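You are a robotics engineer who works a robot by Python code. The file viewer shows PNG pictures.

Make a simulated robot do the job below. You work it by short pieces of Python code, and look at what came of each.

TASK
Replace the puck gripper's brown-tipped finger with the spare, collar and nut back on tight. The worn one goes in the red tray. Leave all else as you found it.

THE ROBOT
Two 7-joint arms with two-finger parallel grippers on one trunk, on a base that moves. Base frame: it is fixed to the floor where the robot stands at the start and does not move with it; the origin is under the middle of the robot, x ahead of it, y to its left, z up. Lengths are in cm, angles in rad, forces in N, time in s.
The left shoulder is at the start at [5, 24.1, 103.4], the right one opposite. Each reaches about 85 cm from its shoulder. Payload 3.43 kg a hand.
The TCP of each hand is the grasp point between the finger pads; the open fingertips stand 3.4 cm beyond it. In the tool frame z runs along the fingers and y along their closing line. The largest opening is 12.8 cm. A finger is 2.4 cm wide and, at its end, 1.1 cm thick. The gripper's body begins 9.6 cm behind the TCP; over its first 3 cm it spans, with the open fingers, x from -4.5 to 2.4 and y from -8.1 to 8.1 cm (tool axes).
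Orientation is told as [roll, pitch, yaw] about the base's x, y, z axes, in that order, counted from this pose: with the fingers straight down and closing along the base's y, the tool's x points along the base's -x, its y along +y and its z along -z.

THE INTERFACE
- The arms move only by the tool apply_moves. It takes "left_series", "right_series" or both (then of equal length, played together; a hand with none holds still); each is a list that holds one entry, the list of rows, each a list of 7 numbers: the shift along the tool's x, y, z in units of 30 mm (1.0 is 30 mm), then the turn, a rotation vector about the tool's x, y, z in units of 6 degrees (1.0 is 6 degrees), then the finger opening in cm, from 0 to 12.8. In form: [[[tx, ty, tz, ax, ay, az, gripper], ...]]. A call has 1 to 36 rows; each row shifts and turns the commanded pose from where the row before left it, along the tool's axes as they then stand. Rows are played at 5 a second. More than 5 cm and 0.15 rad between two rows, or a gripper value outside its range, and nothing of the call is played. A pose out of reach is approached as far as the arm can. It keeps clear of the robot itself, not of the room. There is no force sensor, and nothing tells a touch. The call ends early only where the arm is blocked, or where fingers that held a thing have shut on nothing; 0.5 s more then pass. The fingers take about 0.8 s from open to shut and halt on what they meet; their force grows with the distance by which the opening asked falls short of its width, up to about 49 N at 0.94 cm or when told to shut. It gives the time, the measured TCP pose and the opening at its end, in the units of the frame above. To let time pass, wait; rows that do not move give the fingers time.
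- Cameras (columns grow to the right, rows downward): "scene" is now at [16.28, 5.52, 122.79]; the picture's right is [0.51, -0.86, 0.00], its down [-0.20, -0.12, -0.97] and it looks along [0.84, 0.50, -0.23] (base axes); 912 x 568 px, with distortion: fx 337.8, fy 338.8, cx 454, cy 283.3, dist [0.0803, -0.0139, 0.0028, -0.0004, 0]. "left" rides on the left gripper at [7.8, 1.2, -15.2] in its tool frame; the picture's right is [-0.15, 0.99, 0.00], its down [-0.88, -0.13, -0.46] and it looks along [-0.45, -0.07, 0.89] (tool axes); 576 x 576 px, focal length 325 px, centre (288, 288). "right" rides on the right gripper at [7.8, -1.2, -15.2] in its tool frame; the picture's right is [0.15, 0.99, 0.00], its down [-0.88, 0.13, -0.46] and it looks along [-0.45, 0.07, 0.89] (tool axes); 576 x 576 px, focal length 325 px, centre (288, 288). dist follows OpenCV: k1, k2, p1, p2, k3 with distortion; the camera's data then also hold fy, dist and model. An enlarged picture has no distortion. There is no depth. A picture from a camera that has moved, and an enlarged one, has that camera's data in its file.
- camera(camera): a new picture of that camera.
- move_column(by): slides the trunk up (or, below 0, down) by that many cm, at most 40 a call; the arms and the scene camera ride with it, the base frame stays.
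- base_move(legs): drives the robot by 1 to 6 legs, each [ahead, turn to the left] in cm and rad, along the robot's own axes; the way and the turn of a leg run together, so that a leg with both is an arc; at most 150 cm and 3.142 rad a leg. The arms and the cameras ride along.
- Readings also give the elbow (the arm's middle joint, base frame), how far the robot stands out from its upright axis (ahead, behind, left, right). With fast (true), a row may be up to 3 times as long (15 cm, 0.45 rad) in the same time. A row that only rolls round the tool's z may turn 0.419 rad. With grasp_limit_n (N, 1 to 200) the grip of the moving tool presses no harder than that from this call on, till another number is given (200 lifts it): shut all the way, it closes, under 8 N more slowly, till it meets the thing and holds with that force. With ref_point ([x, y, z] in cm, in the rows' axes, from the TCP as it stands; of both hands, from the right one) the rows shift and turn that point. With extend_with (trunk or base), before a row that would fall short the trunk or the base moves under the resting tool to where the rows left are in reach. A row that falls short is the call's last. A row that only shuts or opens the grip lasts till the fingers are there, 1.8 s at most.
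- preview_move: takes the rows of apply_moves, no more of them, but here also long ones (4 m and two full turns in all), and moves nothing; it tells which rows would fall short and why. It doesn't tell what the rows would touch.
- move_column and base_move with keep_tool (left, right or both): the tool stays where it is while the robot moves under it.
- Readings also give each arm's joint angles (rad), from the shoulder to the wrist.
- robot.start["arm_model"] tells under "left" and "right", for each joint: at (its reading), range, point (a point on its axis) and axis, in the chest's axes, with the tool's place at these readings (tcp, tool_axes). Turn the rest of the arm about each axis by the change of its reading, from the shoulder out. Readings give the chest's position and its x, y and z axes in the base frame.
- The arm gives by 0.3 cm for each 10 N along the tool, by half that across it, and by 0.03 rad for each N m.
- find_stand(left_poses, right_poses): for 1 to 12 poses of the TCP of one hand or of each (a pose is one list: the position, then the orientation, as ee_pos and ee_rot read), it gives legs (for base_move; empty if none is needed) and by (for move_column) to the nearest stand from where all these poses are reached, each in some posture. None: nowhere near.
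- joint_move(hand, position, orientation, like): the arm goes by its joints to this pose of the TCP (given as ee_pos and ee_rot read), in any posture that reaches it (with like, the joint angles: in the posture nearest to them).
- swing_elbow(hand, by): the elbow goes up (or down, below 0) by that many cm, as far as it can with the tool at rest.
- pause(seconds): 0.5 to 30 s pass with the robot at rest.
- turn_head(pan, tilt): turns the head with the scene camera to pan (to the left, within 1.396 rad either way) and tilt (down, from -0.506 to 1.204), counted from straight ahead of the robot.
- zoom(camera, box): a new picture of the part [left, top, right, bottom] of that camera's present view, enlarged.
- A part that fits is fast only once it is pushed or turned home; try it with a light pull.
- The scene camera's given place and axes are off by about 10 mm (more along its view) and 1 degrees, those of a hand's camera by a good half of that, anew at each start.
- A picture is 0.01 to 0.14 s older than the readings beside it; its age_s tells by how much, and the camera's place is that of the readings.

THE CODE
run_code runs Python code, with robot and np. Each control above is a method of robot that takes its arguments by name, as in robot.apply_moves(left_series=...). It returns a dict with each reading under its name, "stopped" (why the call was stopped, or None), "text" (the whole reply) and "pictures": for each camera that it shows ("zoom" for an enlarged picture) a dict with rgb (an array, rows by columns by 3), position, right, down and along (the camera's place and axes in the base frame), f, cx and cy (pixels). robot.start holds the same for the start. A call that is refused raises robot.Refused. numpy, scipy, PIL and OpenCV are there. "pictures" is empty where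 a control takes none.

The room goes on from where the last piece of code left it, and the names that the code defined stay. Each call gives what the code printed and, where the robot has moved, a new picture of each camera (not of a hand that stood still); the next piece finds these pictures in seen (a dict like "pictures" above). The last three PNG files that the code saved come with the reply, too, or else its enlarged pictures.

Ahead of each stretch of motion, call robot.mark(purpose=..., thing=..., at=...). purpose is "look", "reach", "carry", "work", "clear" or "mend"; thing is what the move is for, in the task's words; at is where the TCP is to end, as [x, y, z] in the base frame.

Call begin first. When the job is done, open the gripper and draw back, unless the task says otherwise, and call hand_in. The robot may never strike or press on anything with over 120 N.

Request:
begin()

```text
The code runs in /workdir/runs/start0.
time_s: 0.0
left_ee_pos: [32.0, 38.76, 113.5]
left_ee_rot: [0.002, 0.0, 0.0]
left_grip_width: 12.82
left_joint angles: [0.045, 2.3, 0.468, 1.587, 2.377, -1.946, 0.342]
left_elbow: [5.95, 46.68, 124.65]
right_ee_pos: [30.23, 4.3, 117.83]
right_ee_rot: [-0.001, -0.001, 0.001]
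right_grip_width: 12.8
right_joint angles: [2.449, -0.017, -1.393, 1.121, -0.771, 2.011, -1.733]
right_elbow: [24.44, -21.62, 127.19]
trunk travel left (down, up): [-20.5, 19.6]
robot x, y, heading: [-0.12, -0.34, -0.003]
stands out: [36.6, 28.0, 53.7, 29.3]
chest position: [-0.14, -0.09, 103.29]
chest axes: [[1.0, 0.0, 0.0], [0.0, 1.0, 0.0], [0.0, 0.0, 1.0]]
head pan, tilt: [0.538, 0.23]
at 0 s; pictures: scene, right, left
```

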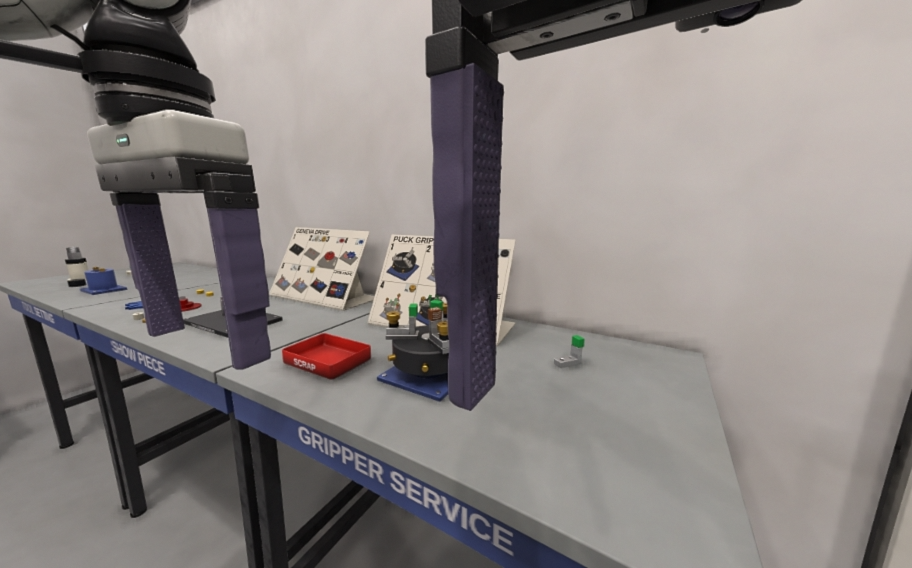

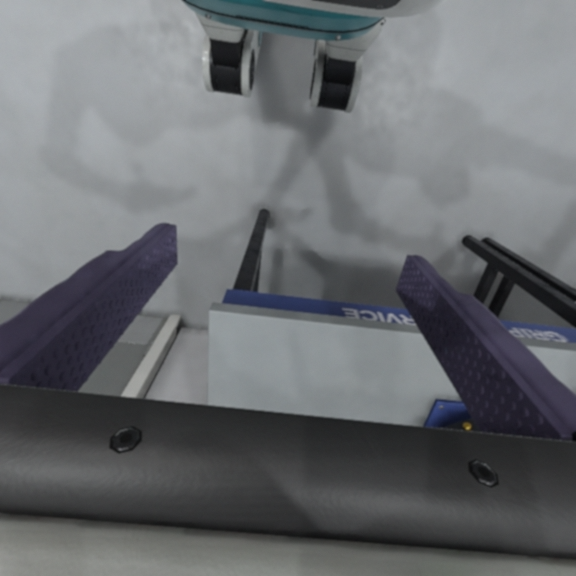

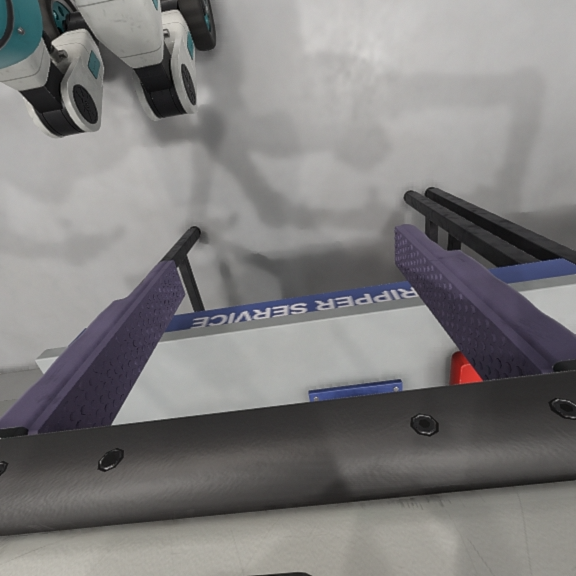

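```python
print(robot.start.keys())
print(robot.start['arm_model'])
for k,v in robot.start['pictures'].items():
    print(k,{a:b for a,b in v.items() if a!='rgb'})
r=robot.zoom(camera='scene',box=[360,225,530,345])
r=robot.zoom(camera='scene',box=[360,285,480,405])
r=robot.zoom(camera='scene',box=[530,310,620,385])
```

```text
dict_keys(['stopped', 'text', 'time_s', 'left_ee_pos', 'left_ee_rot', 'left_grip_width', 'left_joint angles', 'left_elbow', 'right_ee_pos', 'right_ee_rot', 'right_grip_width', 'right_joint angles', 'right_elbow', 'trunk travel left (down, up)', 'robot x, y, heading', 'stands out', 'chest position', 'chest axes', 'head pan, tilt', 'pictures', 'arm_model'])
{'left': {'at': [0.04538, 2.29982, 0.46792, 1.58598, 2.37644, -1.94587, 0.34174], 'range': [[-1.15192, 2.96706], [-0.40143, 2.56563], [-2.56563, 2.56563], [0.03491, 2.51327], [-2.86234, 2.86234], [-2.00713, 2.00713], [-3.00197, 3.00197]], 'point': [[5.0, 17.67, 0.0], [5.0, 24.11, 0.0], [4.72, 31.05, 6.19], [5.81, 46.63, 21.38], [14.2, 45.12, 26.24], [32.08, 38.76, 33.72], [32.08, 38.76, 28.22]], 'axis': [[0.0, -1.0, 0.0], [0.999, 0.0, 0.0454], [0.0303, -0.7458, -0.6655], [0.4808, 0.5946, -0.6444], [-0.8767, 0.3117, -0.3664], [-0.335, -0.9422, 0.0], [-0.0001, 0.0, 1.0]], 'slides': [False, False, False, False, False, False, False], 'tcp': [32.08, 38.76, 10.12], 'tool_axes': [[-1.0, 0.0, -0.0001], [0.0, 1.0, 0.0], [0.0001, 0.0, -1.0]]}, 'right': {'at': [2.44852, -0.01676, -1.39312, 1.12015, -0.77144, 2.00992, -1.73311], 'range': [[-1.15192, 2.96706], [-0.40143, 2.56563], [-2.56563, 2.56563], [0.03491, 2.51327], [-2.86234, 2.86234], [-2.00713, 2.00713], [-3.00197, 3.00197]], 'point': [[5.0, -17.68, 0.0], [5.0, -24.12, 0.0], [10.94, -23.96, 7.15], [24.51, -21.63, 24.04], [27.19, -13.88, 29.42], [30.18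, 4.34, 38.1], [30.18, 4.34, 32.6]], 'axis': [[0.0, -1.0, 0.0], [0.7693, 0.0, -0.6389], [0.6388, 0.0167, 0.7692], [-0.7553, -0.1767, 0.6311], [0.1464, 0.8931, 0.4253], [-0.9868, 0.1617, 0.0002], [-0.0002, 0.0001, -1.0]], 'slides': [False, False, False, False, False, False, False], 'tcp': [30.18, 4.34, 14.5], 'tool_axes': [[-1.0, 0.0001, 0.0002], [0.0001, 1.0, 0.0001], [-0.0002, 0.0001, -1.0]]}}
scene {'position': array([ 16.28,   5.52, 122.79]), 'right': array([ 0.5114, -0.8593,  0.    ]), 'down': array([-0.1968, -0.1171, -0.9734]), 'along': array([ 0.8365,  0.4978, -0.229 ]), 'f': 337.8, 'cx': 454.0, 'cy': 283.3, 'fy': 338.8, 'dist': array([ 0.0803, -0.0139,  0.0028, -0.0004,  0.    ]), 'model': 'radial', 'age_s': 0.046}
right {'position': array([ 22.54,   3.16, 132.91]), 'right': array([-0.147 ,  0.9891, -0.001 ]), 'down': array([0.8802, 0.1313, 0.456 ]), 'along': array([ 0.4512,  0.0662, -0.89  ]), 'f': 325.4, 'cx': 288.0, 'cy': 288.0, 'age_s': 0.025}
left {'position': array([ 24.25,  40.07, 128.82]), 'right': array([ 1.467e-01,  9.891e-01, -1.000e-04]), 'down': array([ 0.8805, -0.1306,  0.4557]), 'along': array([ 0.4507, -0.0669, -0.8902]), 'f': 325.4, 'cx': 288.0, 'cy': 288.0, 'age_s': 0.043}
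at 0 s; pictures: 002_zoom.png, 003_zoom.png, 004_zoom.png
```

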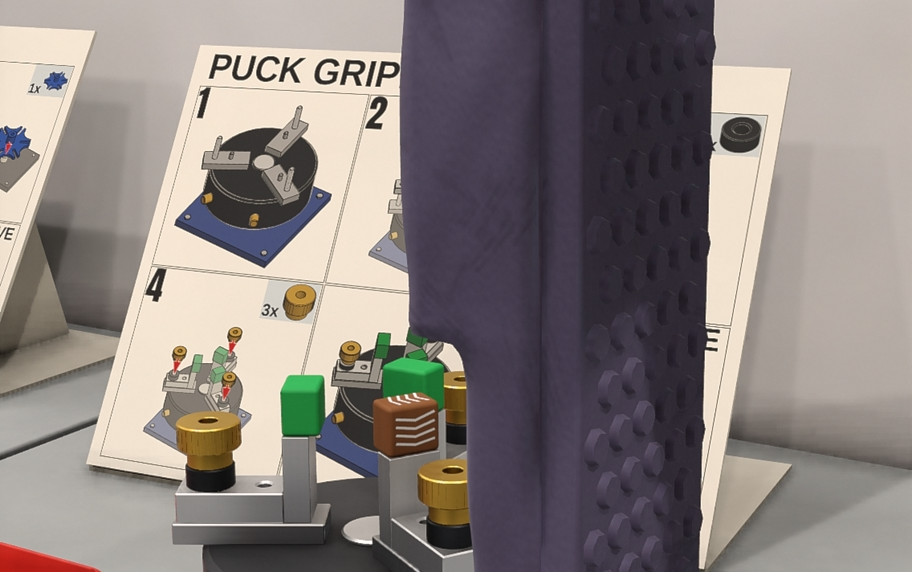

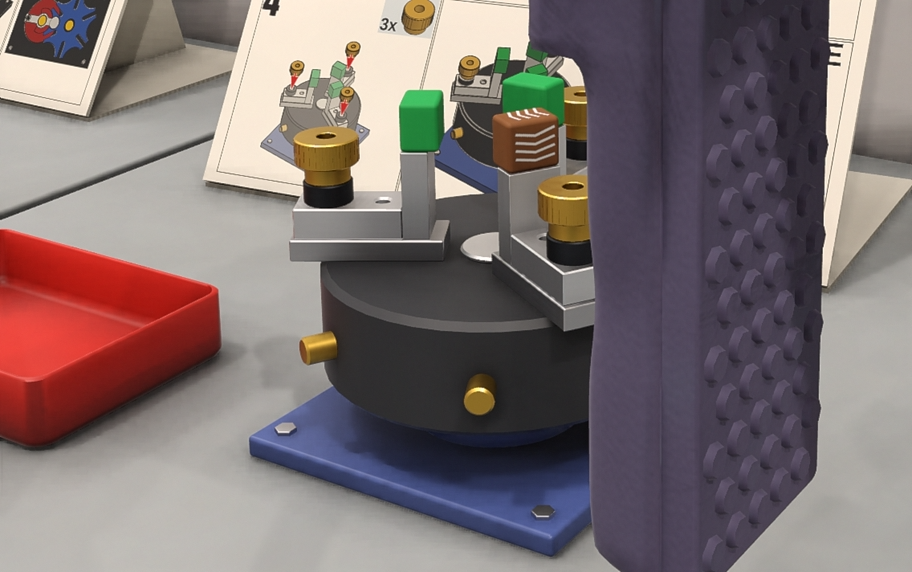

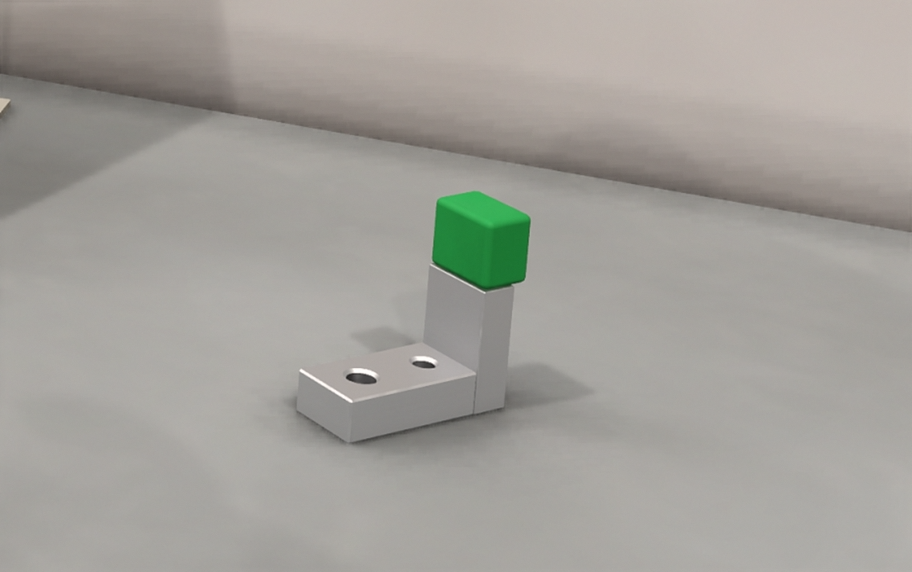

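```python
import cv2
from scipy.spatial.transform import Rotation as Rot
from PIL import Image
def ray(p,u,v):
    if 'dist' in p and p.get('dist') is not None:
        K=np.array([[p['f'],0,p['cx']],[0,p.get('fy',p['f']),p['cy']],[0,0,1]])
        x,y=cv2.undistortPointsIter(np.array([[[u,v]]],float),K,np.array(p['dist'],float),None,None,(3,50,1e-9))[0,0]
    else:
        x=(u-p['cx'])/p['f'];y=(v-p['cy'])/p.get('fy',p['f'])
    d=np.array(p['along'])+x*np.array(p['right'])+y*np.array(p['down'])
    return np.array(p['position'],float),d/np.linalg.norm(d)
def tri(*rs):
    A=np.zeros((3,3));b=np.zeros(3)
    for o,d in rs:
        M=np.eye(3)-np.outer(d,d);A+=M;b+=M@o
    X=np.linalg.solve(A,b)
    return X,[round(float(np.linalg.norm(np.cross(X-o,d))),2) for o,d in rs]
def onz(p,u,v,z):
    o,d=ray(p,u,v);return o+d*(z-o[2])/d[2]
def proj(p,X):
    d=np.array(X,float)-p['position'];z=d@p['along'];x=d@p['right']/z;y=d@p['down']/z
    if p.get('dist') is not None:
        k1,k2,p1,p2,k3=p['dist'];r2=x*x+y*y;k=1+k1*r2+k2*r2*r2+k3*r2**3
        x,y=x*k+2*p1*x*y+p2*(r2+2*x*x),y*k+p1*(r2+2*y*y)+2*p2*x*y
    return np.array([p['cx']+p['f']*x,p['cy']+p.get('fy',p['f'])*y]).T
np.set_printoptions(precision=3,suppress=True,linewidth=150)
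P0=robot.start['pictures']
S,Rr,L=P0['scene'],P0['right'],P0['left']
print('plate FR',tri(ray(S,440,399),ray(Rr,436,400),ray(L,309,392)))
print('plate FL',tri(ray(S,376,377),ray(L,402,381)))
print('table corner FR',tri(ray(Rr,210,310),ray(L,36,358)))
zs=robot.zoom(camera='scene',box=[360,285,480,405])['pictures']['zoom'];print({a:b for a,b in zs.items() if a!='rgb'})
zl=robot.zoom(camera='left',box=[290,330,490,430])['pictures']['zoom']
zr=robot.zoom(camera='right',box=[400,360,500,460])['pictures']['zoom']
```

```text
plate FR (array([65.223, 37.723, 87.111]), [0.62, 0.38, 0.43])
plate FL (array([64.855, 53.346, 87.248]), [0.46, 0.46])
table corner FR (array([52.028, -5.552, 86.778]), [0.14, 0.14])
{'position': array([ 16.28,   5.52, 122.79]), 'right': array([ 0.511, -0.859,  0.   ]), 'down': array([-0.197, -0.117, -0.973]), 'along': array([ 0.837,  0.498, -0.229]), 'f': 1634.7, 'cx': 619.0, 'cy': -7.9, 'age_s': 0.046}
at 0 s; pictures: 005_zoom.png, 006_zoom.png, 007_zoom.png
```

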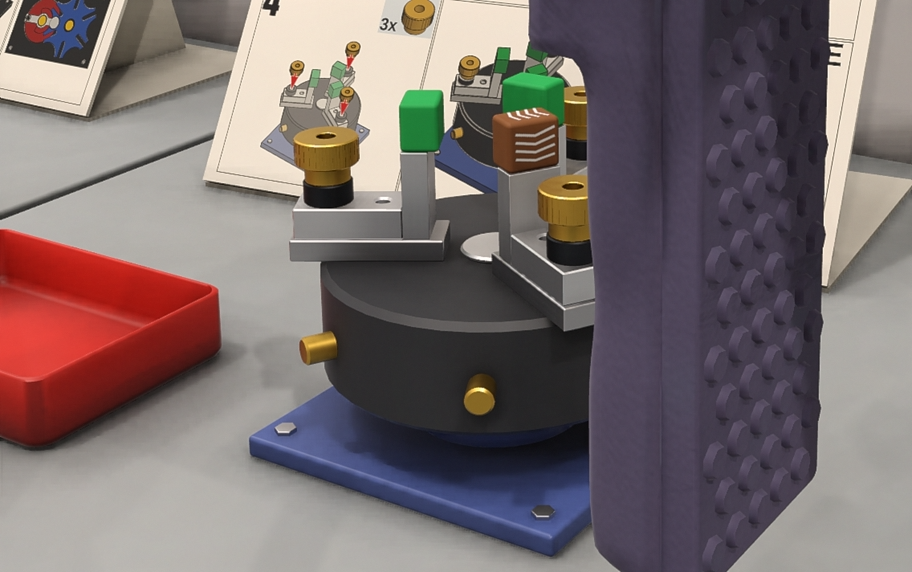

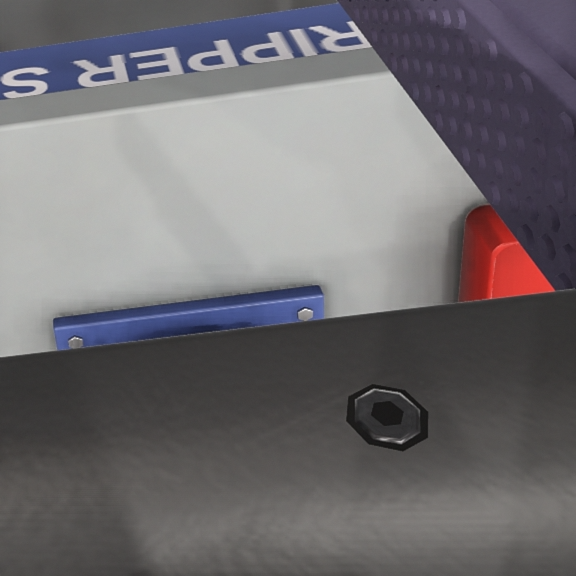

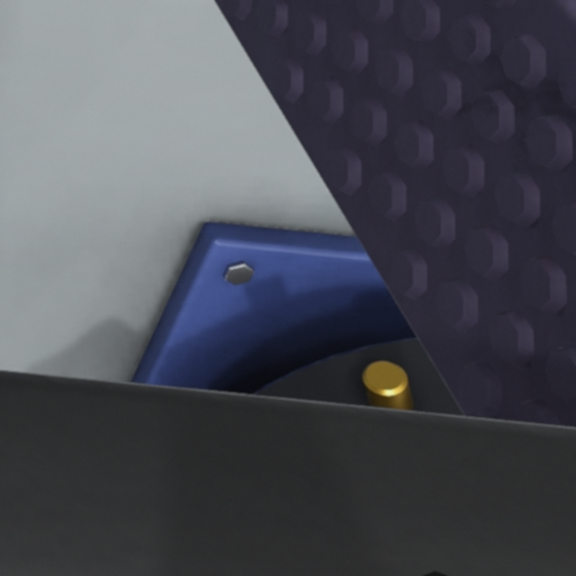

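```python
print('bolt FR',tri(ray(zs,543,511),ray(zr,239,273),ray(zl,75,343)))
print('bolt FL',tri(ray(zs,285,428),ray(zl,305,315)))
zsp=robot.zoom(camera='scene',box=[530,310,620,385])['pictures']['zoom']
ZT=86.5
for n,(u,v) in dict(a=(297,411),b=(350,442),c=(504,407)).items(): print('spare',n,onz(zsp,u,v,ZT))
for n,(u,v) in dict(a=(284,363),b=(331,379),c=(370,358)).items(): print('tray',n,onz(S,u,v,ZT))
for n,(u,v) in dict(a=(218,373),b=(704,351),c=(369,323),d=(500,345)).items(): print('table/card',n,onz(S,u,v,ZT))
o,d=ray(zs,492,246);print('center', [o+d*t for t in (70,72,74,76,78)])
o,d=ray(zs,573,185);print('nut', [o+d*t for t in (62,64,66,68,70)])
o,d=ray(zs,326,135);print('nut2', [o+d*t for t in (68,70,72,74,76)])
zt=robot.zoom(camera='scene',box=[260,210,560,410])['pictures']['zoom']
```

```text
bolt FR (array([66.181, 38.783, 87.854]), [0.72, 0.44, 0.49])
bolt FL (array([66.278, 52.282, 87.462]), [0.53, 0.53])
spare a [90.817 22.962 86.5  ]
spare b [89.599 21.071 86.5  ]
spare c [94.32  17.598 86.5  ]
tray a [59.668 77.26  86.5  ]
tray b [59.879 61.76  86.5  ]
tray c [71.198 61.764 86.5  ]
table/card a [50.095 85.3   86.5  ]
table/card b [118.077  -6.401  86.5  ]
table/card c [89.04  79.666 86.5  ]
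table/card d [94.203 37.771 86.5  ]
center [array([69.124, 43.203, 96.569]), array([70.634, 44.279, 95.82 ]), array([72.144, 45.356, 95.071]), array([73.653, 46.432, 94.321]), array([75.163, 47.509, 93.572])]
nut [array([ 65.451,  36.797, 101.625]), array([ 67.037,  37.806, 100.943]), array([ 68.623,  38.815, 100.26 ]), array([70.21 , 39.824, 99.577]), array([71.796, 40.833, 98.894])]
nut2 [array([ 64.805,  48.306, 101.844]), array([ 66.232,  49.564, 101.228]), array([ 67.659,  50.823, 100.612]), array([69.086, 52.081, 99.996]), array([70.513, 53.34 , 99.38 ])]
at 0 s; pictures: 008_zoom.png, 009_zoom.png
```

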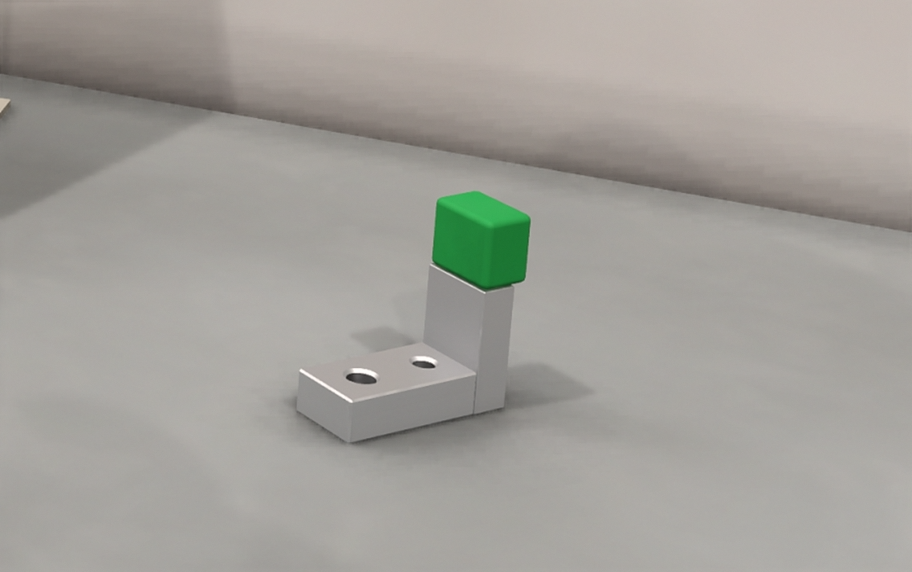

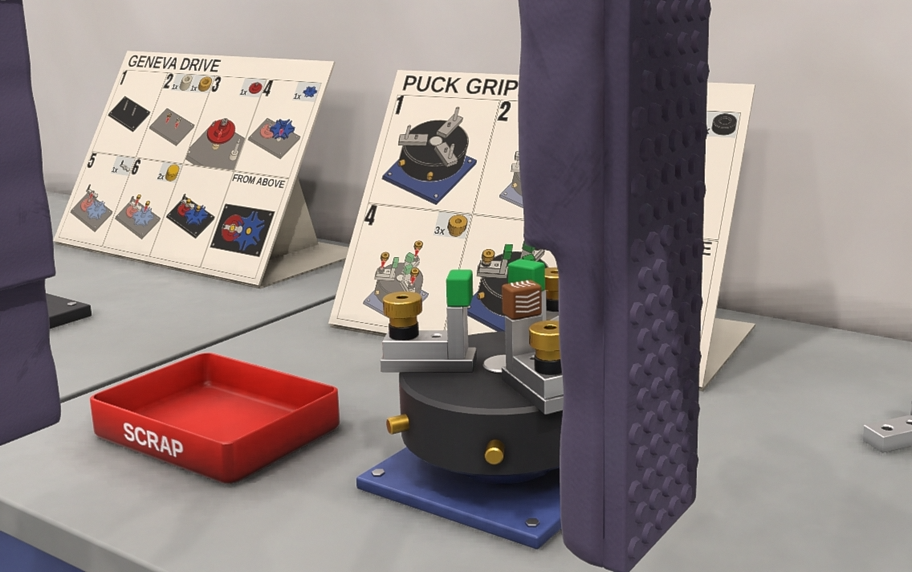

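```python
AM=robot.start['arm_model']
R0=np.array([[-1,0,0],[0,1,0],[0,0,-1]],float)
def Rtool(rpy): return Rot.from_euler('xyz',rpy).as_matrix()@R0
def fk(h,q,full=False):
    m=AM[h];R=np.eye(3);t=np.zeros(3);pts=[]
    for i in range(7):
        a=np.array(m['axis'][i]);a/=np.linalg.norm(a);p=np.array(m['point'][i])
        pts.append(R@p+t)
        Ri=Rot.from_rotvec(a*(q[i]-m['at'][i])).as_matrix()
        t=t+R@(p-Ri@p);R=R@Ri
    X=R@np.array(m['tcp'])+t;Rt=R@np.array(m['tool_axes']).T
    return (X,Rt,np.array(pts)) if full else (X,Rt)
for h in AM:
    p=np.array(AM[h]['point']);print(h,np.linalg.norm(p[3]-p[1]),np.linalg.norm(p[5]-p[3]))
    q=np.array(AM[h]['at']);q[3]=0.035;pp=fk(h,q,True)[2];print('max',np.linalg.norm(pp[5]-pp[1]))
print('wheels',onz(Rr,228,95,3),onz(Rr,335,110,3),tri(ray(Rr,228,93),ray(L,62,135)),tri(ray(Rr,335,110),ray(L,170,117)))
print('legs',onz(Rr,264,211,0),onz(Rr,467,238,0),onz(L,408,193,0))
lp=[[69,39,102.5,0,0,0],[69,39,108,0,0,0]]
rp=[[69,39,100,0,0,1.0],[71,42,110,0,0,1.0],[65.5,69,92,0,0,1.0],[93.5,19.5,90.5,0,0,-0.63],[93.5,19.5,100,0,0,-0.63],[66,27,90,0,0,0.5]]
r=robot.find_stand(left_poses=lp,right_poses=rp);print(r['text'])
z1=robot.zoom(camera='scene',box=[100,170,290,380])['pictures']['zoom']
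z2=robot.zoom(camera='scene',box=[380,250,560,420])['pictures']['zoom']
```

```text
left 31.063014985670662 30.072003591380472
max 61.06473350663863
right 31.06061493274079 30.071138987407842
max 61.06110959567733
wheels [ 17.641 -18.567   3.   ] [16.667 18.805  3.   ] (array([ 19.163, -11.246,  46.97 ]), [0.26, 0.26]) (array([19.005, 13.693, 45.326]), [0.42, 0.42])
legs [56.34  -1.878  0.   ] [55.066 84.808  0.   ] [55.438 82.367  0.   ]
legs: None
by: None
at 0 s; pictures: scene, 011_zoom.png, 012_zoom.png
```

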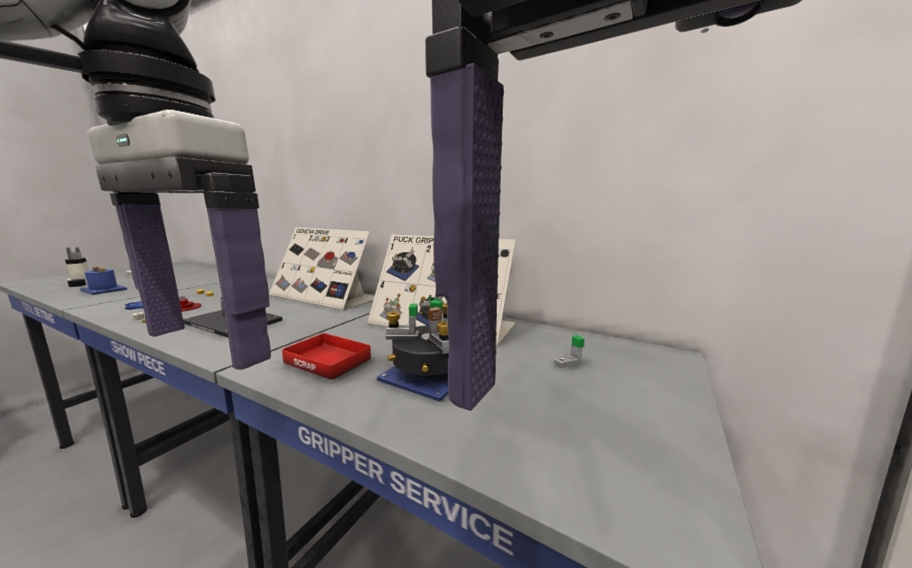

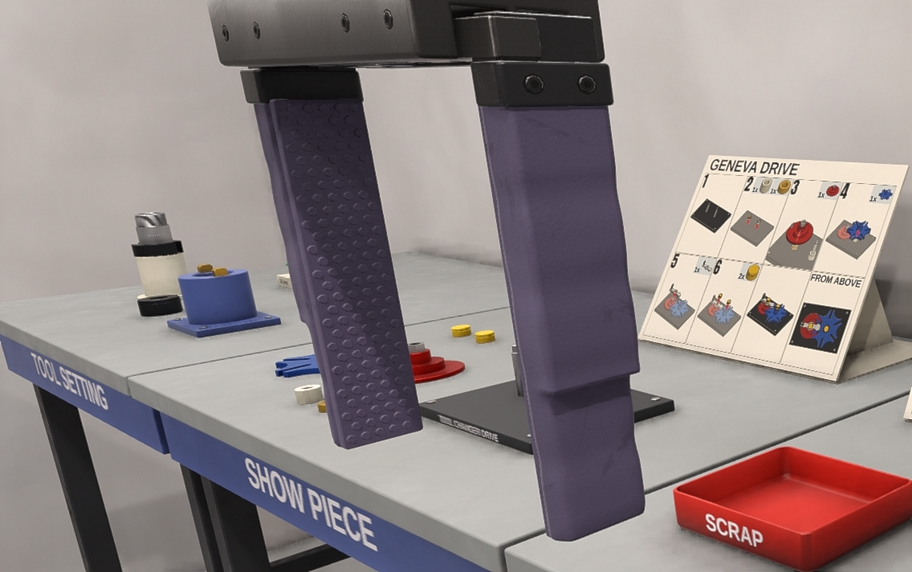

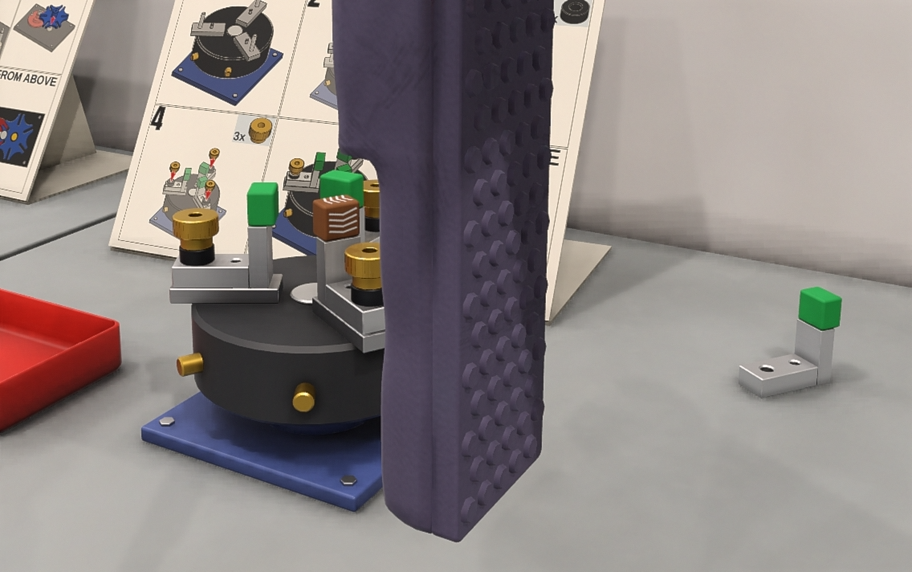

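```python
def fs(l,r):
    kw={}
    if l:kw['left_poses']=l
    if r:kw['right_poses']=r
    t=robot.find_stand(**kw);return t['legs'],t['by']
print('L nut',fs(lp,None))
print('R puck',fs(None,rp[:2]))
print('R puck+spare',fs(None,rp[:2]+rp[3:]))
print('R puck+tray',fs(None,rp[:3]))
print('L nut, R puck+spare',fs(lp,rp[:2]+rp[3:]))
print('L nut+tray, R puck+spare',fs(lp+[[65.5,69,92,0,0,0.5]],rp[:2]+rp[3:]))
print('all2',fs(lp,rp[:2]+rp[3:]+[[65.5,66,92,0,0,1.0]]))
print('trunk front',tri(ray(Rr,380,22),ray(L,42,35)), onz(Rr,310,38,80),onz(Rr,310,38,70),onz(Rr,310,38,90))
```

```text
L nut ([[22.5, 0.0]], 10.0)
R puck ([[0.0, 0.785], [53.03, 0.0], [0.0, -0.785]], 10.0)
R puck+spare ([[0.0, 0.785], [42.43, 0.0], [0.0, -0.262]], 10.0)
R puck+tray ([[0.0, 1.107], [67.08, 0.0], [0.0, -1.107]], 0.0)
L nut, R puck+spare ([[0.0, 0.644], [37.5, 0.0], [0.0, -0.12]], 10.0)
L nut+tray, R puck+spare ([[0.0, 0.644], [37.5, 0.0], [0.0, -0.12]], 10.0)
all2 (None, None)
trunk front (array([10.504, 12.837, 81.398]), [0.59, 0.59]) [12.517  4.533 80.   ] [10.622  4.793 70.   ] [14.411  4.274 90.   ]
at 0 s; pictures: scene
```

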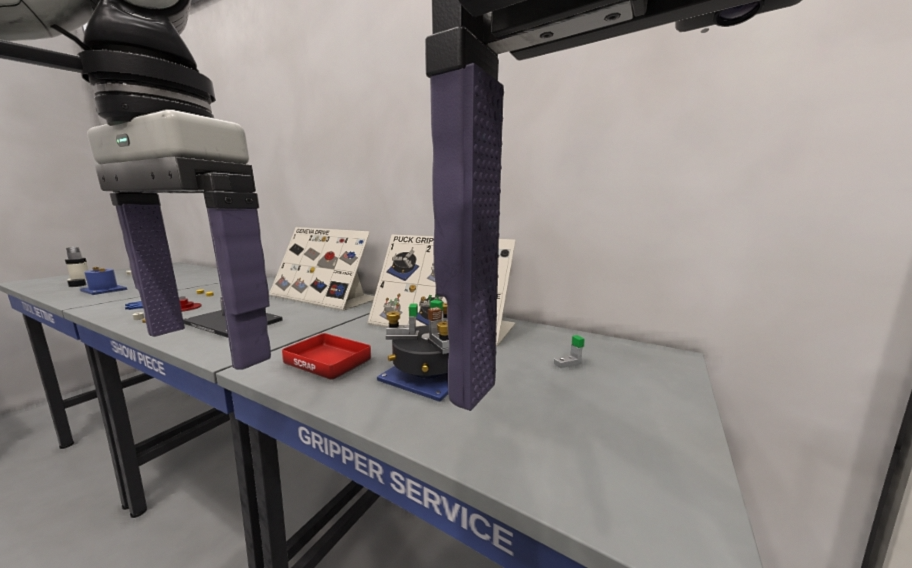

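```python
from scipy.optimize import least_squares
def rotv(a,t):
    K=np.array([[0,-a[2],a[1]],[a[2],0,-a[0]],[-a[1],a[0],0]]);return np.eye(3)+np.sin(t)*K+(1-np.cos(t))*K@K
_A={h:(np.array(AM[h]['axis'])/np.linalg.norm(AM[h]['axis'],axis=1)[:,None],np.array(AM[h]['point']),np.array(AM[h]['at']),np.array(AM[h]['range'])) for h in AM}
def fkj(h,q):
    ax,pt,at,rg=_A[h];R=np.eye(3);t=np.zeros(3);P=[];A=[]
    for i in range(7):
        P.append(R@pt[i]+t);A.append(R@ax[i]);Ri=rotv(ax[i],q[i]-at[i]);t=t+R@(pt[i]-Ri@pt[i]);R=R@Ri
    X=R@np.array(AM[h]['tcp'])+t;Rt=R@np.array(AM[h]['tool_axes']).T;P=np.array(P);A=np.array(A)
    return X,Rt,np.vstack([np.cross(A,X-P).T/30,A.T]),P
def ik(h,X,R,q0,it=40,center=0.0):
    q=np.array(q0,float);rg=_A[h][3]
    for k in range(it):
        x,r,J,P=fkj(h,q);e=np.r_[(X-x)/30,Rot.from_matrix(R@r.T).as_rotvec()]
        Jp=J.T@np.linalg.inv(J@J.T+1e-4*np.eye(6));dq=Jp@e
        if center and k<it-6:
            g=np.exp(-(q-rg[:,0])*4)-np.exp(-(rg[:,1]-q)*4);dq+=center*(np.eye(7)-Jp@J)@g
        n=np.abs(dq).max()
        q=np.clip(q+dq*min(1,0.3/max(n,1e-9)),rg[:,0],rg[:,1])
    x,r,J,P=fkj(h,q)
    return q,np.linalg.norm(X-x)+30*np.linalg.norm(Rot.from_matrix(R@r.T).as_rotvec()),P[3]
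def Rz(a): return rotv([0,0,1],a)
def chk(stand,h,poses,q0=None,pr=True):
    x,y,th,dz=stand;q=np.array(AM[h]['at']) if q0 is None else q0;out=[]
    for p in poses:
        X=Rz(-th)@(np.array(p[:3])-[x,y,103.4+dz]);R=Rz(-th)@Rtool(p[3:])
        q,e,el=ik(h,X,R,q,center=0.3);rg=_A[h][3];m=np.minimum(q-rg[:,0],rg[:,1]-q).min()
        out.append((e,m))
        if pr:print(' ',h,p,'err %.2f m %.2f'%(e,m),q.round(2),el.round(0))
    return out
RP=[[69,39,104,0,0,1.0],[71,42,108,0,0,1.0],[65.5,68,93,0,0,1.0],[93,19.5,91,0,0,-0.63],[93,19.5,100,0,0,-0.63]]
for st in [(35,42,0,10),(35,45,0,10),(35,40,0.2,10),(34,42,0.35,10)]:
    print(st);chk(st,'right',RP);chk(st,'left',lp)
```

```text
(35, 42, 0, 10)
  right [69, 39, 104, 0, 0, 1.0] err 0.00 m 0.40 [ 2.05  0.35 -1.6   1.91 -1.1   1.56 -2.6 ] [ 31. -33.  14.]
  right [71, 42, 108, 0, 0, 1.0] err 0.00 m 0.33 [ 2.1   0.24 -1.57  1.7  -1.04  1.63 -2.67] [ 31. -30.  16.]
  right [65.5, 68, 93, 0, 0, 1.0] err 16.63 m 0.00 [ 1.74 -0.4  -1.61  1.01 -1.38  1.53 -2.53] [ 32. -10.   5.]
  right [93, 19.5, 91, 0, 0, -0.63] err 0.00 m 0.53 [ 1.72  0.53 -1.81  1.17 -1.39  1.47 -1.9 ] [ 32. -38.   4.]
  right [93, 19.5, 100, 0, 0, -0.63] err 0.00 m 0.42 [ 1.92  0.49 -1.88  1.11 -1.24  1.59 -1.94] [ 32. -37.   9.]
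  left [69, 39, 102.5, 0, 0, 0] err 23.06 m 0.00 [-1.01  2.57  1.43  1.87  2.09 -1.39  1.58] [28. 39. 14.]
  left [69, 39, 108, 0, 0, 0] err 23.06 m 0.00 [-0.91  2.57  1.46  1.78  2.21 -1.48  1.51] [26. 39. 16.]
(35, 45, 0, 10)
  right [69, 39, 104, 0, 0, 1.0] err 0.00 m 0.38 [ 2.05  0.45 -1.59  1.97 -1.1   1.57 -2.63] [ 31. -36.  13.]
  right [71, 42, 108, 0, 0, 1.0] err 0.00 m 0.31 [ 2.1   0.34 -1.57  1.77 -1.04  1.64 -2.69] [ 31. -32.  15.]
  right [65.5, 68, 93, 0, 0, 1.0] err 8.69 m 0.00 [ 1.75 -0.4  -1.62  1.15 -1.37  1.51 -2.49] [ 32. -10.   5.]
  right [93, 19.5, 91, 0, 0, -0.63] err 0.00 m 0.53 [ 1.73  0.59 -1.82  1.17 -1.39  1.47 -1.95] [ 32. -40.   4.]
  right [93, 19.5, 100, 0, 0, -0.63] err 0.00 m 0.41 [ 1.92  0.55 -1.89  1.11 -1.25  1.59 -2.  ] [ 31. -39.   9.]
  left [69, 39, 102.5, 0, 0, 0] err 28.24 m 0.00 [-1.02  2.57  1.43  1.83  2.09 -1.38  1.61] [28. 39. 14.]
  left [69, 39, 108, 0, 0, 0] err 28.15 m 0.00 [-0.91  2.57  1.47  1.74  2.21 -1.46  1.54] [27. 39. 16.]
(35, 40, 0.2, 10)
  right [69, 39, 104, 0, 0, 1.0] err 0.00 m 0.47 [ 2.11  0.51 -1.65  2.03 -1.07  1.54 -2.45] [ 29. -38.  14.]
  right [71, 42, 108, 0, 0, 1.0] err 0.00 m 0.41 [ 2.17  0.41 -1.65  1.83 -1.    1.59 -2.53] [ 29. -35.  16.]
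  right [65.5, 68, 93, 0, 0, 1.0] err 5.06 m 0.00 [ 1.74 -0.4  -1.64  1.05 -1.37  1.52 -2.44] [ 32. -10.   4.]
  right [93, 19.5, 91, 0, 0, -0.63] err 0.00 m 0.53 [ 1.76  0.85 -1.83  1.45 -1.43  1.48 -1.74] [ 27. -46.   4.]
  right [93, 19.5, 100, 0, 0, -0.63] err 0.00 m 0.40 [ 1.99  0.81 -1.9   1.39 -1.29  1.6  -1.77] [ 26. -45.   9.]
  left [69, 39, 102.5, 0, 0, 0] err 31.01 m 0.00 [-1.01  2.57  1.44  1.83  2.1  -1.36  1.45] [28. 39. 14.]
  left [69, 39, 108, 0, 0, 0] err 30.80 m 0.00 [-0.91  2.57  1.48  1.74  2.22 -1.44  1.38] [26. 39. 17.]
(34, 42, 0.35, 10)
  right [69, 39, 104, 0, 0, 1.0] err 0.00 m 0.33 [ 2.15  0.76 -1.68  2.18 -1.06  1.58 -2.39] [ 25. -44.  13.]
  right [71, 42, 108, 0, 0, 1.0] err 0.00 m 0.39 [ 2.23  0.65 -1.7   1.99 -0.98  1.62 -2.47] [ 26. -41.  16.]
  right [65.5, 68, 93, 0, 0, 1.0] err 0.00 m 0.20 [ 1.79 -0.2  -1.71  1.32 -1.31  1.45 -2.3 ] [ 34. -16.   6.]
  right [93, 19.5, 91, 0, 0, -0.63] err 0.00 m 0.49 [ 1.79  1.14 -1.83  1.57 -1.48  1.51 -1.75] [ 19. -51.   3.]
  right [93, 19.5, 100, 0, 0, -0.63] err 0.00 m 0.33 [ 2.04  1.1  -1.9   1.51 -1.37  1.68 -1.77] [ 19. -51.   7.]
  left [69, 39, 102.5, 0, 0, 0] err 42.70 m 0.00 [-1.    2.57  1.46  1.78  2.11 -1.31  1.39] [28. 39. 14.]
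  left [69, 39, 108, 0, 0, 0] err 42.21 m 0.00 [-0.9   2.57  1.49  1.69  2.23 -1.39  1.32] [26. 39. 17.]
at 0 s; pictures: none, as the robot has not moved
```

```python
def tf(stand,poses):
    x,y,th,dz=stand
    return [list(Rz(-th)@(np.array(p[:3])-[x,y,dz]))+[0,0,p[5]-th] for p in poses]
qL=np.array([2.05,0.35,-1.6,1.9,2.04,-1.56,0.0])
RP2=RP+[[62,28,90,0,0,1.0]]
for st in [(33,40,0.35,10),(32,40,0.35,10),(31,40,0.35,10),(31,38,0.4,10),(30,38,0.45,10),(31,40,0.35,6)]:
    print(st,fs(tf(st,lp),tf(st,RP2)));chk(st,'right',RP2);chk(st,'left',lp,qL)
```

```text
(33, 40, 0.35, 10) ([[0.0, 0.785], [21.21, 0.0], [0.0, -1.309]], 10.0)
  right [69, 39, 104, 0, 0, 1.0] err 0.00 m 0.40 [ 2.14  0.7  -1.69  2.11 -1.07  1.57 -2.41] [ 26. -42.  13.]
  right [71, 42, 108, 0, 0, 1.0] err 0.00 m 0.39 [ 2.21  0.58 -1.7   1.91 -1.    1.61 -2.49] [ 27. -40.  16.]
  right [65.5, 68, 93, 0, 0, 1.0] err 0.00 m 0.14 [ 1.77 -0.26 -1.7   1.19 -1.33  1.48 -2.36] [ 34. -14.   5.]
  right [93, 19.5, 91, 0, 0, -0.63] err 0.00 m 0.50 [ 1.78  1.07 -1.83  1.52 -1.47  1.5  -1.73] [ 21. -50.   3.]
  right [93, 19.5, 100, 0, 0, -0.63] err 0.00 m 0.35 [ 2.03  1.03 -1.9   1.46 -1.35  1.66 -1.76] [ 21. -50.   7.]
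  right [62, 28, 90, 0, 0, 1.0] err 9.67 m 0.00 [ 1.82  1.13 -1.82  2.51 -1.54  1.47 -2.27] [ 20. -51.   3.]
  left [69, 39, 102.5, 0, 0, 0] err 0.00 m 0.23 [ 2.06 -0.18 -1.64  1.43  2.07 -1.5   1.22] [32. 17. 14.]
  left [69, 39, 108, 0, 0, 0] err 0.00 m 0.22 [ 2.16 -0.18 -1.6   1.33  2.17 -1.58  1.16] [30. 17. 17.]
(32, 40, 0.35, 10) ([[0.0, 0.785], [21.21, 0.0], [0.0, -1.309]], 10.0)
  right [69, 39, 104, 0, 0, 1.0] err 0.00 m 0.43 [ 2.13  0.7  -1.7   2.08 -1.08  1.57 -2.44] [ 26. -43.  13.]
  right [71, 42, 108, 0, 0, 1.0] err 0.00 m 0.39 [ 2.2   0.59 -1.71  1.88 -1.01  1.62 -2.52] [ 27. -40.  16.]
  right [65.5, 68, 93, 0, 0, 1.0] err 0.00 m 0.15 [ 1.76 -0.26 -1.7   1.16 -1.33  1.48 -2.39] [ 34. -14.   5.]
  right [93, 19.5, 91, 0, 0, -0.63] err 0.00 m 0.51 [ 1.78  1.05 -1.83  1.46 -1.46  1.5  -1.76] [ 22. -50.   3.]
  right [93, 19.5, 100, 0, 0, -0.63] err 0.00 m 0.35 [ 2.02  1.   -1.91  1.41 -1.35  1.65 -1.79] [ 22. -49.   7.]
  right [62, 28, 90, 0, 0, 1.0] err 7.67 m 0.00 [ 1.82  1.13 -1.82  2.51 -1.54  1.47 -2.3 ] [ 20. -51.   3.]
  left [69, 39, 102.5, 0, 0, 0] err 0.00 m 0.21 [ 2.05 -0.19 -1.64  1.39  2.06 -1.51  1.19] [32. 16. 14.]
  left [69, 39, 108, 0, 0, 0] err 0.00 m 0.20 [ 2.16 -0.2  -1.61  1.29  2.16 -1.59  1.13] [30. 16. 16.]
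(31, 40, 0.35, 10) ([[0.0, 0.785], [21.21, 0.0], [0.0, -1.309]], 10.0)
  right [69, 39, 104, 0, 0, 1.0] err 0.00 m 0.43 [ 2.13  0.7  -1.71  2.05 -1.09  1.58 -2.47] [ 26. -43.  13.]
  right [71, 42, 108, 0, 0, 1.0] err 0.00 m 0.38 [ 2.19  0.59 -1.72  1.85 -1.02  1.63 -2.55] [ 27. -40.  15.]
  right [65.5, 68, 93, 0, 0, 1.0] err 0.00 m 0.15 [ 1.75 -0.25 -1.7   1.14 -1.34  1.49 -2.42] [ 34. -14.   5.]
  right [93, 19.5, 91, 0, 0, -0.63] err 0.00 m 0.51 [ 1.77  1.02 -1.83  1.41 -1.45  1.5  -1.79] [ 23. -50.   3.]
  right [93, 19.5, 100, 0, 0, -0.63] err 0.00 m 0.36 [ 2.    0.98 -1.91  1.35 -1.35  1.65 -1.82] [ 22. -49.   7.]
  right [62, 28, 90, 0, 0, 1.0] err 5.66 m 0.00 [ 1.82  1.14 -1.82  2.51 -1.54  1.47 -2.34] [ 19. -51.   3.]
  left [69, 39, 102.5, 0, 0, 0] err 0.00 m 0.20 [ 2.04 -0.2  -1.65  1.34  2.05 -1.52  1.16] [32. 16. 13.]
  left [69, 39, 108, 0, 0, 0] err 0.00 m 0.19 [ 2.15 -0.21 -1.61  1.24  2.16 -1.6   1.1 ] [30. 16. 16.]
(31, 38, 0.4, 10) ([[0.0, 0.785], [21.21, 0.0], [0.0, -1.309]], 10.0)
  right [69, 39, 104, 0, 0, 1.0] err 0.00 m 0.43 [ 2.14  0.7  -1.72  2.05 -1.09  1.57 -2.42] [ 26. -43.  13.]
  right [71, 42, 108, 0, 0, 1.0] err 0.00 m 0.39 [ 2.2   0.58 -1.73  1.85 -1.02  1.62 -2.51] [ 27. -40.  16.]
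  right [65.5, 68, 93, 0, 0, 1.0] err 0.00 m 0.14 [ 1.75 -0.26 -1.7   1.08 -1.34  1.5  -2.42] [ 34. -14.   5.]
  right [93, 19.5, 91, 0, 0, -0.63] err 0.00 m 0.50 [ 1.78  1.07 -1.83  1.46 -1.46  1.51 -1.73] [ 21. -50.   3.]
  right [93, 19.5, 100, 0, 0, -0.63] err 0.00 m 0.35 [ 2.02  1.03 -1.9   1.41 -1.36  1.66 -1.76] [ 21. -50.   7.]
  right [62, 28, 90, 0, 0, 1.0] err 6.28 m 0.00 [ 1.82  1.11 -1.82  2.51 -1.54  1.46 -2.25] [ 20. -51.   3.]
  left [69, 39, 102.5, 0, 0, 0] err 0.00 m 0.20 [ 2.04 -0.2  -1.65  1.34  2.05 -1.52  1.11] [32. 16. 13.]
  left [69, 39, 108, 0, 0, 0] err 0.00 m 0.19 [ 2.15 -0.21 -1.61  1.24  2.16 -1.6   1.05] [30. 16. 16.]
(30, 38, 0.45, 10) ([[0.0, 0.785], [21.21, 0.0], [0.0, -1.309]], 10.0)
  right [69, 39, 104, 0, 0, 1.0] err 0.00 m 0.41 [ 2.15  0.77 -1.73  2.07 -1.09  1.59 -2.42] [ 25. -44.  13.]
  right [71, 42, 108, 0, 0, 1.0] err 0.00 m 0.37 [ 2.22  0.65 -1.75  1.87 -1.02  1.63 -2.5 ] [ 26. -41.  15.]
  right [65.5, 68, 93, 0, 0, 1.0] err 0.00 m 0.22 [ 1.76 -0.18 -1.72  1.13 -1.32  1.48 -2.41] [ 35. -17.   5.]
  right [93, 19.5, 91, 0, 0, -0.63] err 0.00 m 0.49 [ 1.78  1.14 -1.83  1.47 -1.48  1.52 -1.75] [ 20. -51.   3.]
  right [93, 19.5, 100, 0, 0, -0.63] err 0.00 m 0.32 [ 2.03  1.09 -1.9   1.41 -1.38  1.68 -1.77] [ 20. -51.   6.]
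  right [62, 28, 90, 0, 0, 1.0] err 7.02 m 0.00 [ 1.81  1.2  -1.81  2.51 -1.54  1.49 -2.28] [ 18. -52.   3.]
  left [69, 39, 102.5, 0, 0, 0] err 0.00 m 0.12 [ 2.02 -0.28 -1.64  1.24  2.05 -1.54  1.04] [31. 14. 13.]
  left [69, 39, 108, 0, 0, 0] err 0.00 m 0.11 [ 2.14 -0.29 -1.61  1.13  2.15 -1.62  0.98] [30. 13. 16.]
(31, 40, 0.35, 6) ([[0.0, 0.785], [21.21, 0.0], [0.0, -1.309]], 10.0)
  right [69, 39, 104, 0, 0, 1.0] err 0.00 m 0.37 [ 2.22  0.68 -1.69  1.98 -1.    1.64 -2.51] [ 25. -42.  15.]
  right [71, 42, 108, 0, 0, 1.0] err 0.00 m 0.31 [ 2.27  0.56 -1.71  1.77 -0.95  1.69 -2.59] [ 26. -39.  17.]
  right [65.5, 68, 93, 0, 0, 1.0] err 0.00 m 0.14 [ 1.85 -0.26 -1.69  1.11 -1.24  1.52 -2.45] [ 33. -14.   8.]
  right [93, 19.5, 91, 0, 0, -0.63] err 0.00 m 0.44 [ 1.88  1.01 -1.87  1.4  -1.4   1.56 -1.8 ] [ 22. -49.   5.]
  right [93, 19.5, 100, 0, 0, -0.63] err 0.00 m 0.30 [ 2.11  0.94 -1.96  1.3  -1.28  1.71 -1.84] [ 22. -48.  10.]
  right [62, 28, 90, 0, 0, 1.0] err 4.61 m 0.00 [ 1.98  1.14 -1.78  2.51 -1.34  1.51 -2.36] [ 19. -51.   5.]
  left [69, 39, 102.5, 0, 0, 0] err 0.00 m 0.19 [ 2.12 -0.21 -1.62  1.27  2.13 -1.57  1.12] [31. 16. 16.]
  left [69, 39, 108, 0, 0, 0] err 0.00 m 0.17 [ 2.22 -0.23 -1.6   1.14  2.22 -1.67  1.05] [29. 15. 18.]
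at 0 s; pictures: scene
```

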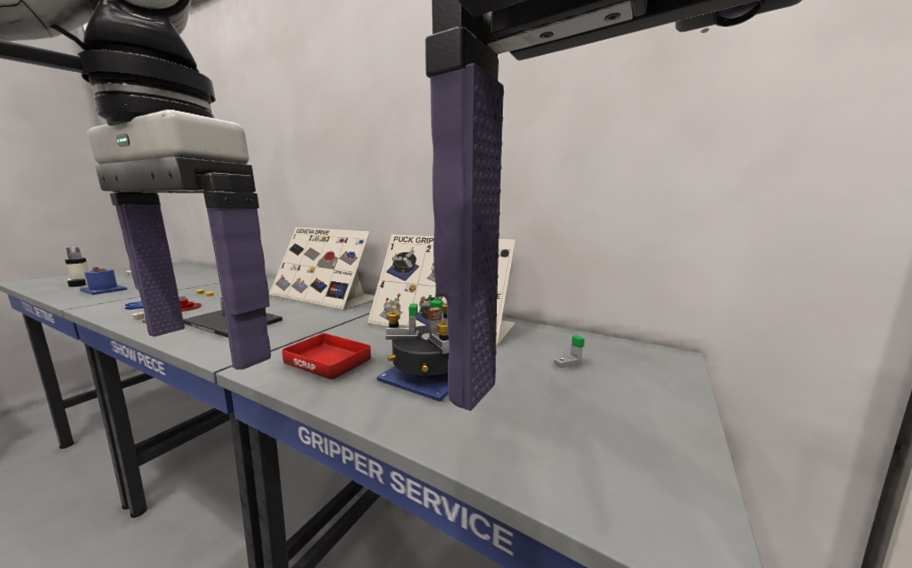

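```python
RP2=RP+[[72,27,90,0,0,1.0]]
for st in [(32,40,0.35,10),(32,38,0.3,10),(31,38,0.4,10),(30,35,0.0,10)]:
    print(st,'L',[fs(tf(st,[p]),None)==([],0) for p in lp],'R',[fs(None,tf(st,[p]))==([],0) for p in RP2])
print(fs(None,tf(st,[RP2[0]])))
```

```text
(32, 40, 0.35, 10) L [False, False] R [True, True, False, True, True, True]
(32, 38, 0.3, 10) L [True, True] R [True, True, False, True, False, True]
(31, 38, 0.4, 10) L [False, False] R [True, True, False, True, True, True]
(30, 35, 0.0, 10) L [True, True] R [True, False, False, False, False, True]
([], 0.0)
at 0 s; pictures: scene
```

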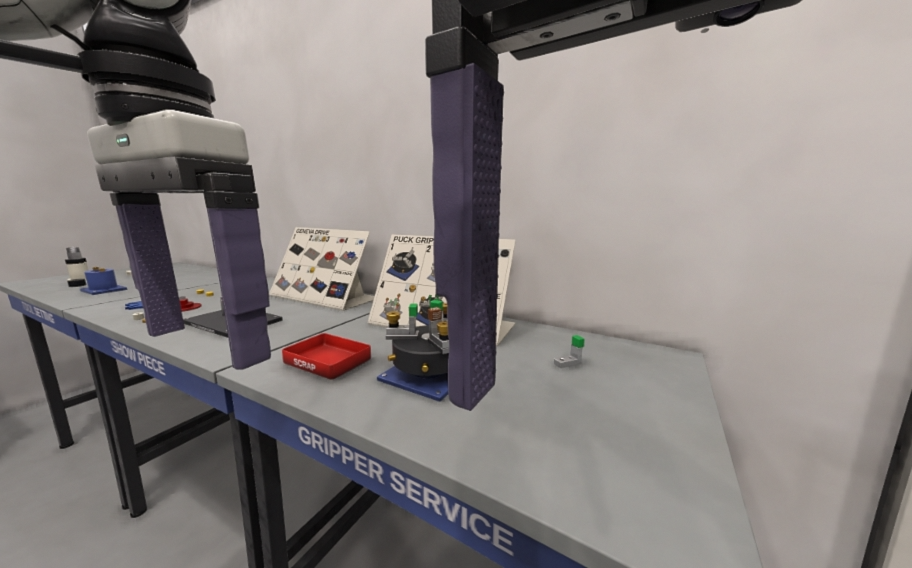

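```python
def relrow(Xa,Ra,Xb,Rb,g):
    return list(Ra.T@(np.array(Xb)-Xa)/3.0)+list(Rot.from_matrix(Ra.T@Rb).as_rotvec()/np.radians(6))+[float(g)]
def prev(h,X,R,poses,g=5):
    rows=[]
    for p in poses:
        Rb=Rtool(p[3:]);rows.append([float(a) for a in relrow(X,R,p[:3],Rb,g)]);X=np.array(p[:3]);R=Rb
    return robot.preview_move(**{h+'_series':[rows]})['text']
Xr=np.array(robot.start['right_ee_pos']);Rrr=Rtool(robot.start['right_ee_rot'])
seq=[[69,39,108,0,0,1.0],[69,39,100,0,0,1.0],[71,42,110,0,0,1.0],[65.5,67,105,0,0,1.0],[65.5,67,92,0,0,1.0],[65.5,60,110,0,0,0.8],[93,19.5,100,0,0,-0.63],[93,19.5,91,0,0,-0.63]]
for st in [(32,40,0.35,10),(32,38,0.3,10),(33,40,0.25,10),(31,38,0.4,10)]:
    print(st,prev('right',Xr,Rrr,tf(st,seq)))
```

```text
(32, 40, 0.35, 10) every row is in reach
(32, 38, 0.3, 10) right hand would fall short: row 4, 5 (row 4: the arm would meet the robot's body; short by 3.3 cm and 0.0 rad; another posture of the arm reaches the last pose; with extend_with the robot looks for a place from which the rows are in reach)
(33, 40, 0.25, 10) right hand would fall short: row 4, 5 (row 4: the arm would meet the robot's body; short by 3.1 cm and 0.0 rad; another posture of the arm reaches the last pose; with extend_with the robot looks for a place from which the rows are in reach)
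(31, 38, 0.4, 10) every row is in reach
at 0 s; pictures: scene
```

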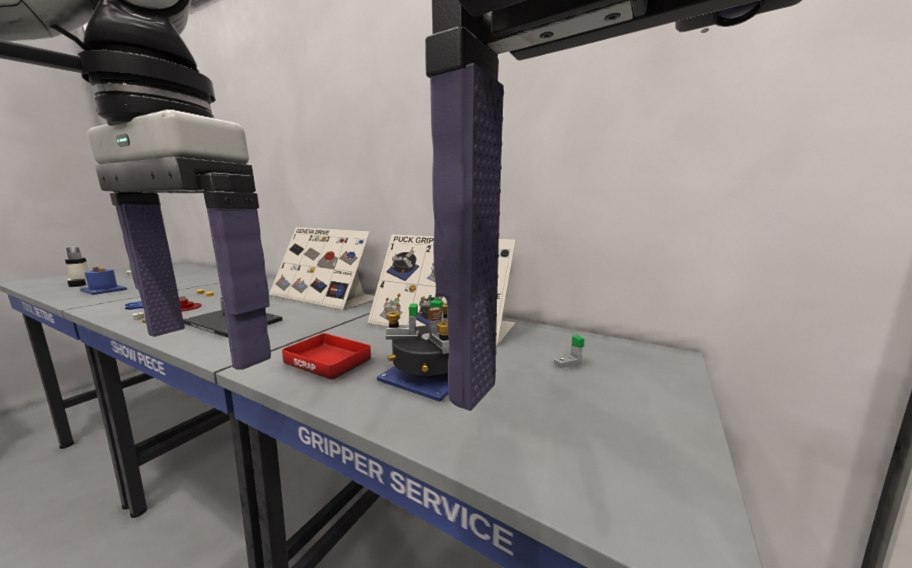

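```python
res=[]
for x in np.arange(28,35.1,1):
  for y in np.arange(30,50,1):
    for th in np.arange(0,0.6,0.025):
        if x+12.5*np.cos(th)+12*abs(np.sin(th))>48.6: continue
        def ang(h,p):
            s=1 if h=='left' else -1
            v=Rz(-th)@(np.array(p)+[0,0,23.6]-[x,y,113.4])-[5,24.1*s,0];d=np.linalg.norm(v)
            return s*np.arctan2(v[1],v[0])+np.arccos(min(1,d/61.1)),d
        a,_=ang('right',[65.5,66,93]);b,_=ang('left',[69,39,106]);_,d=ang('right',[93,19.5,95])
        if d<55: res.append((min(a,b),x,y,th,a,b,d))
res.sort(reverse=True)
print(np.array(res[:15]))
```

```text
[[-0.274 33.    41.     0.3   -0.271 -0.274 48.382]
 [-0.275 33.    48.     0.1   -0.275 -0.274 53.113]
 [-0.275 32.    37.     0.4   -0.275 -0.275 47.376]
 [-0.275 34.    49.     0.075 -0.274 -0.275 52.791]
 [-0.276 32.    47.     0.125 -0.276 -0.275 53.455]
 [-0.276 32.    38.     0.375 -0.273 -0.276 47.85 ]
 [-0.277 32.    36.     0.425 -0.277 -0.273 46.921]
 [-0.278 33.    42.     0.275 -0.268 -0.278 48.925]
 [-0.278 33.    49.     0.075 -0.27  -0.278 53.78 ]
 [-0.279 31.    46.     0.15  -0.278 -0.279 53.816]
 [-0.279 32.    39.     0.35  -0.271 -0.279 48.341]
 [-0.279 32.    48.     0.1   -0.272 -0.279 54.104]
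 [-0.279 35.    49.     0.075 -0.279 -0.274 51.802]
 [-0.279 34.    48.     0.1   -0.279 -0.271 52.123]
 [-0.279 32.    35.     0.45  -0.279 -0.272 46.483]]
at 0 s; pictures: none, as the robot has not moved
```

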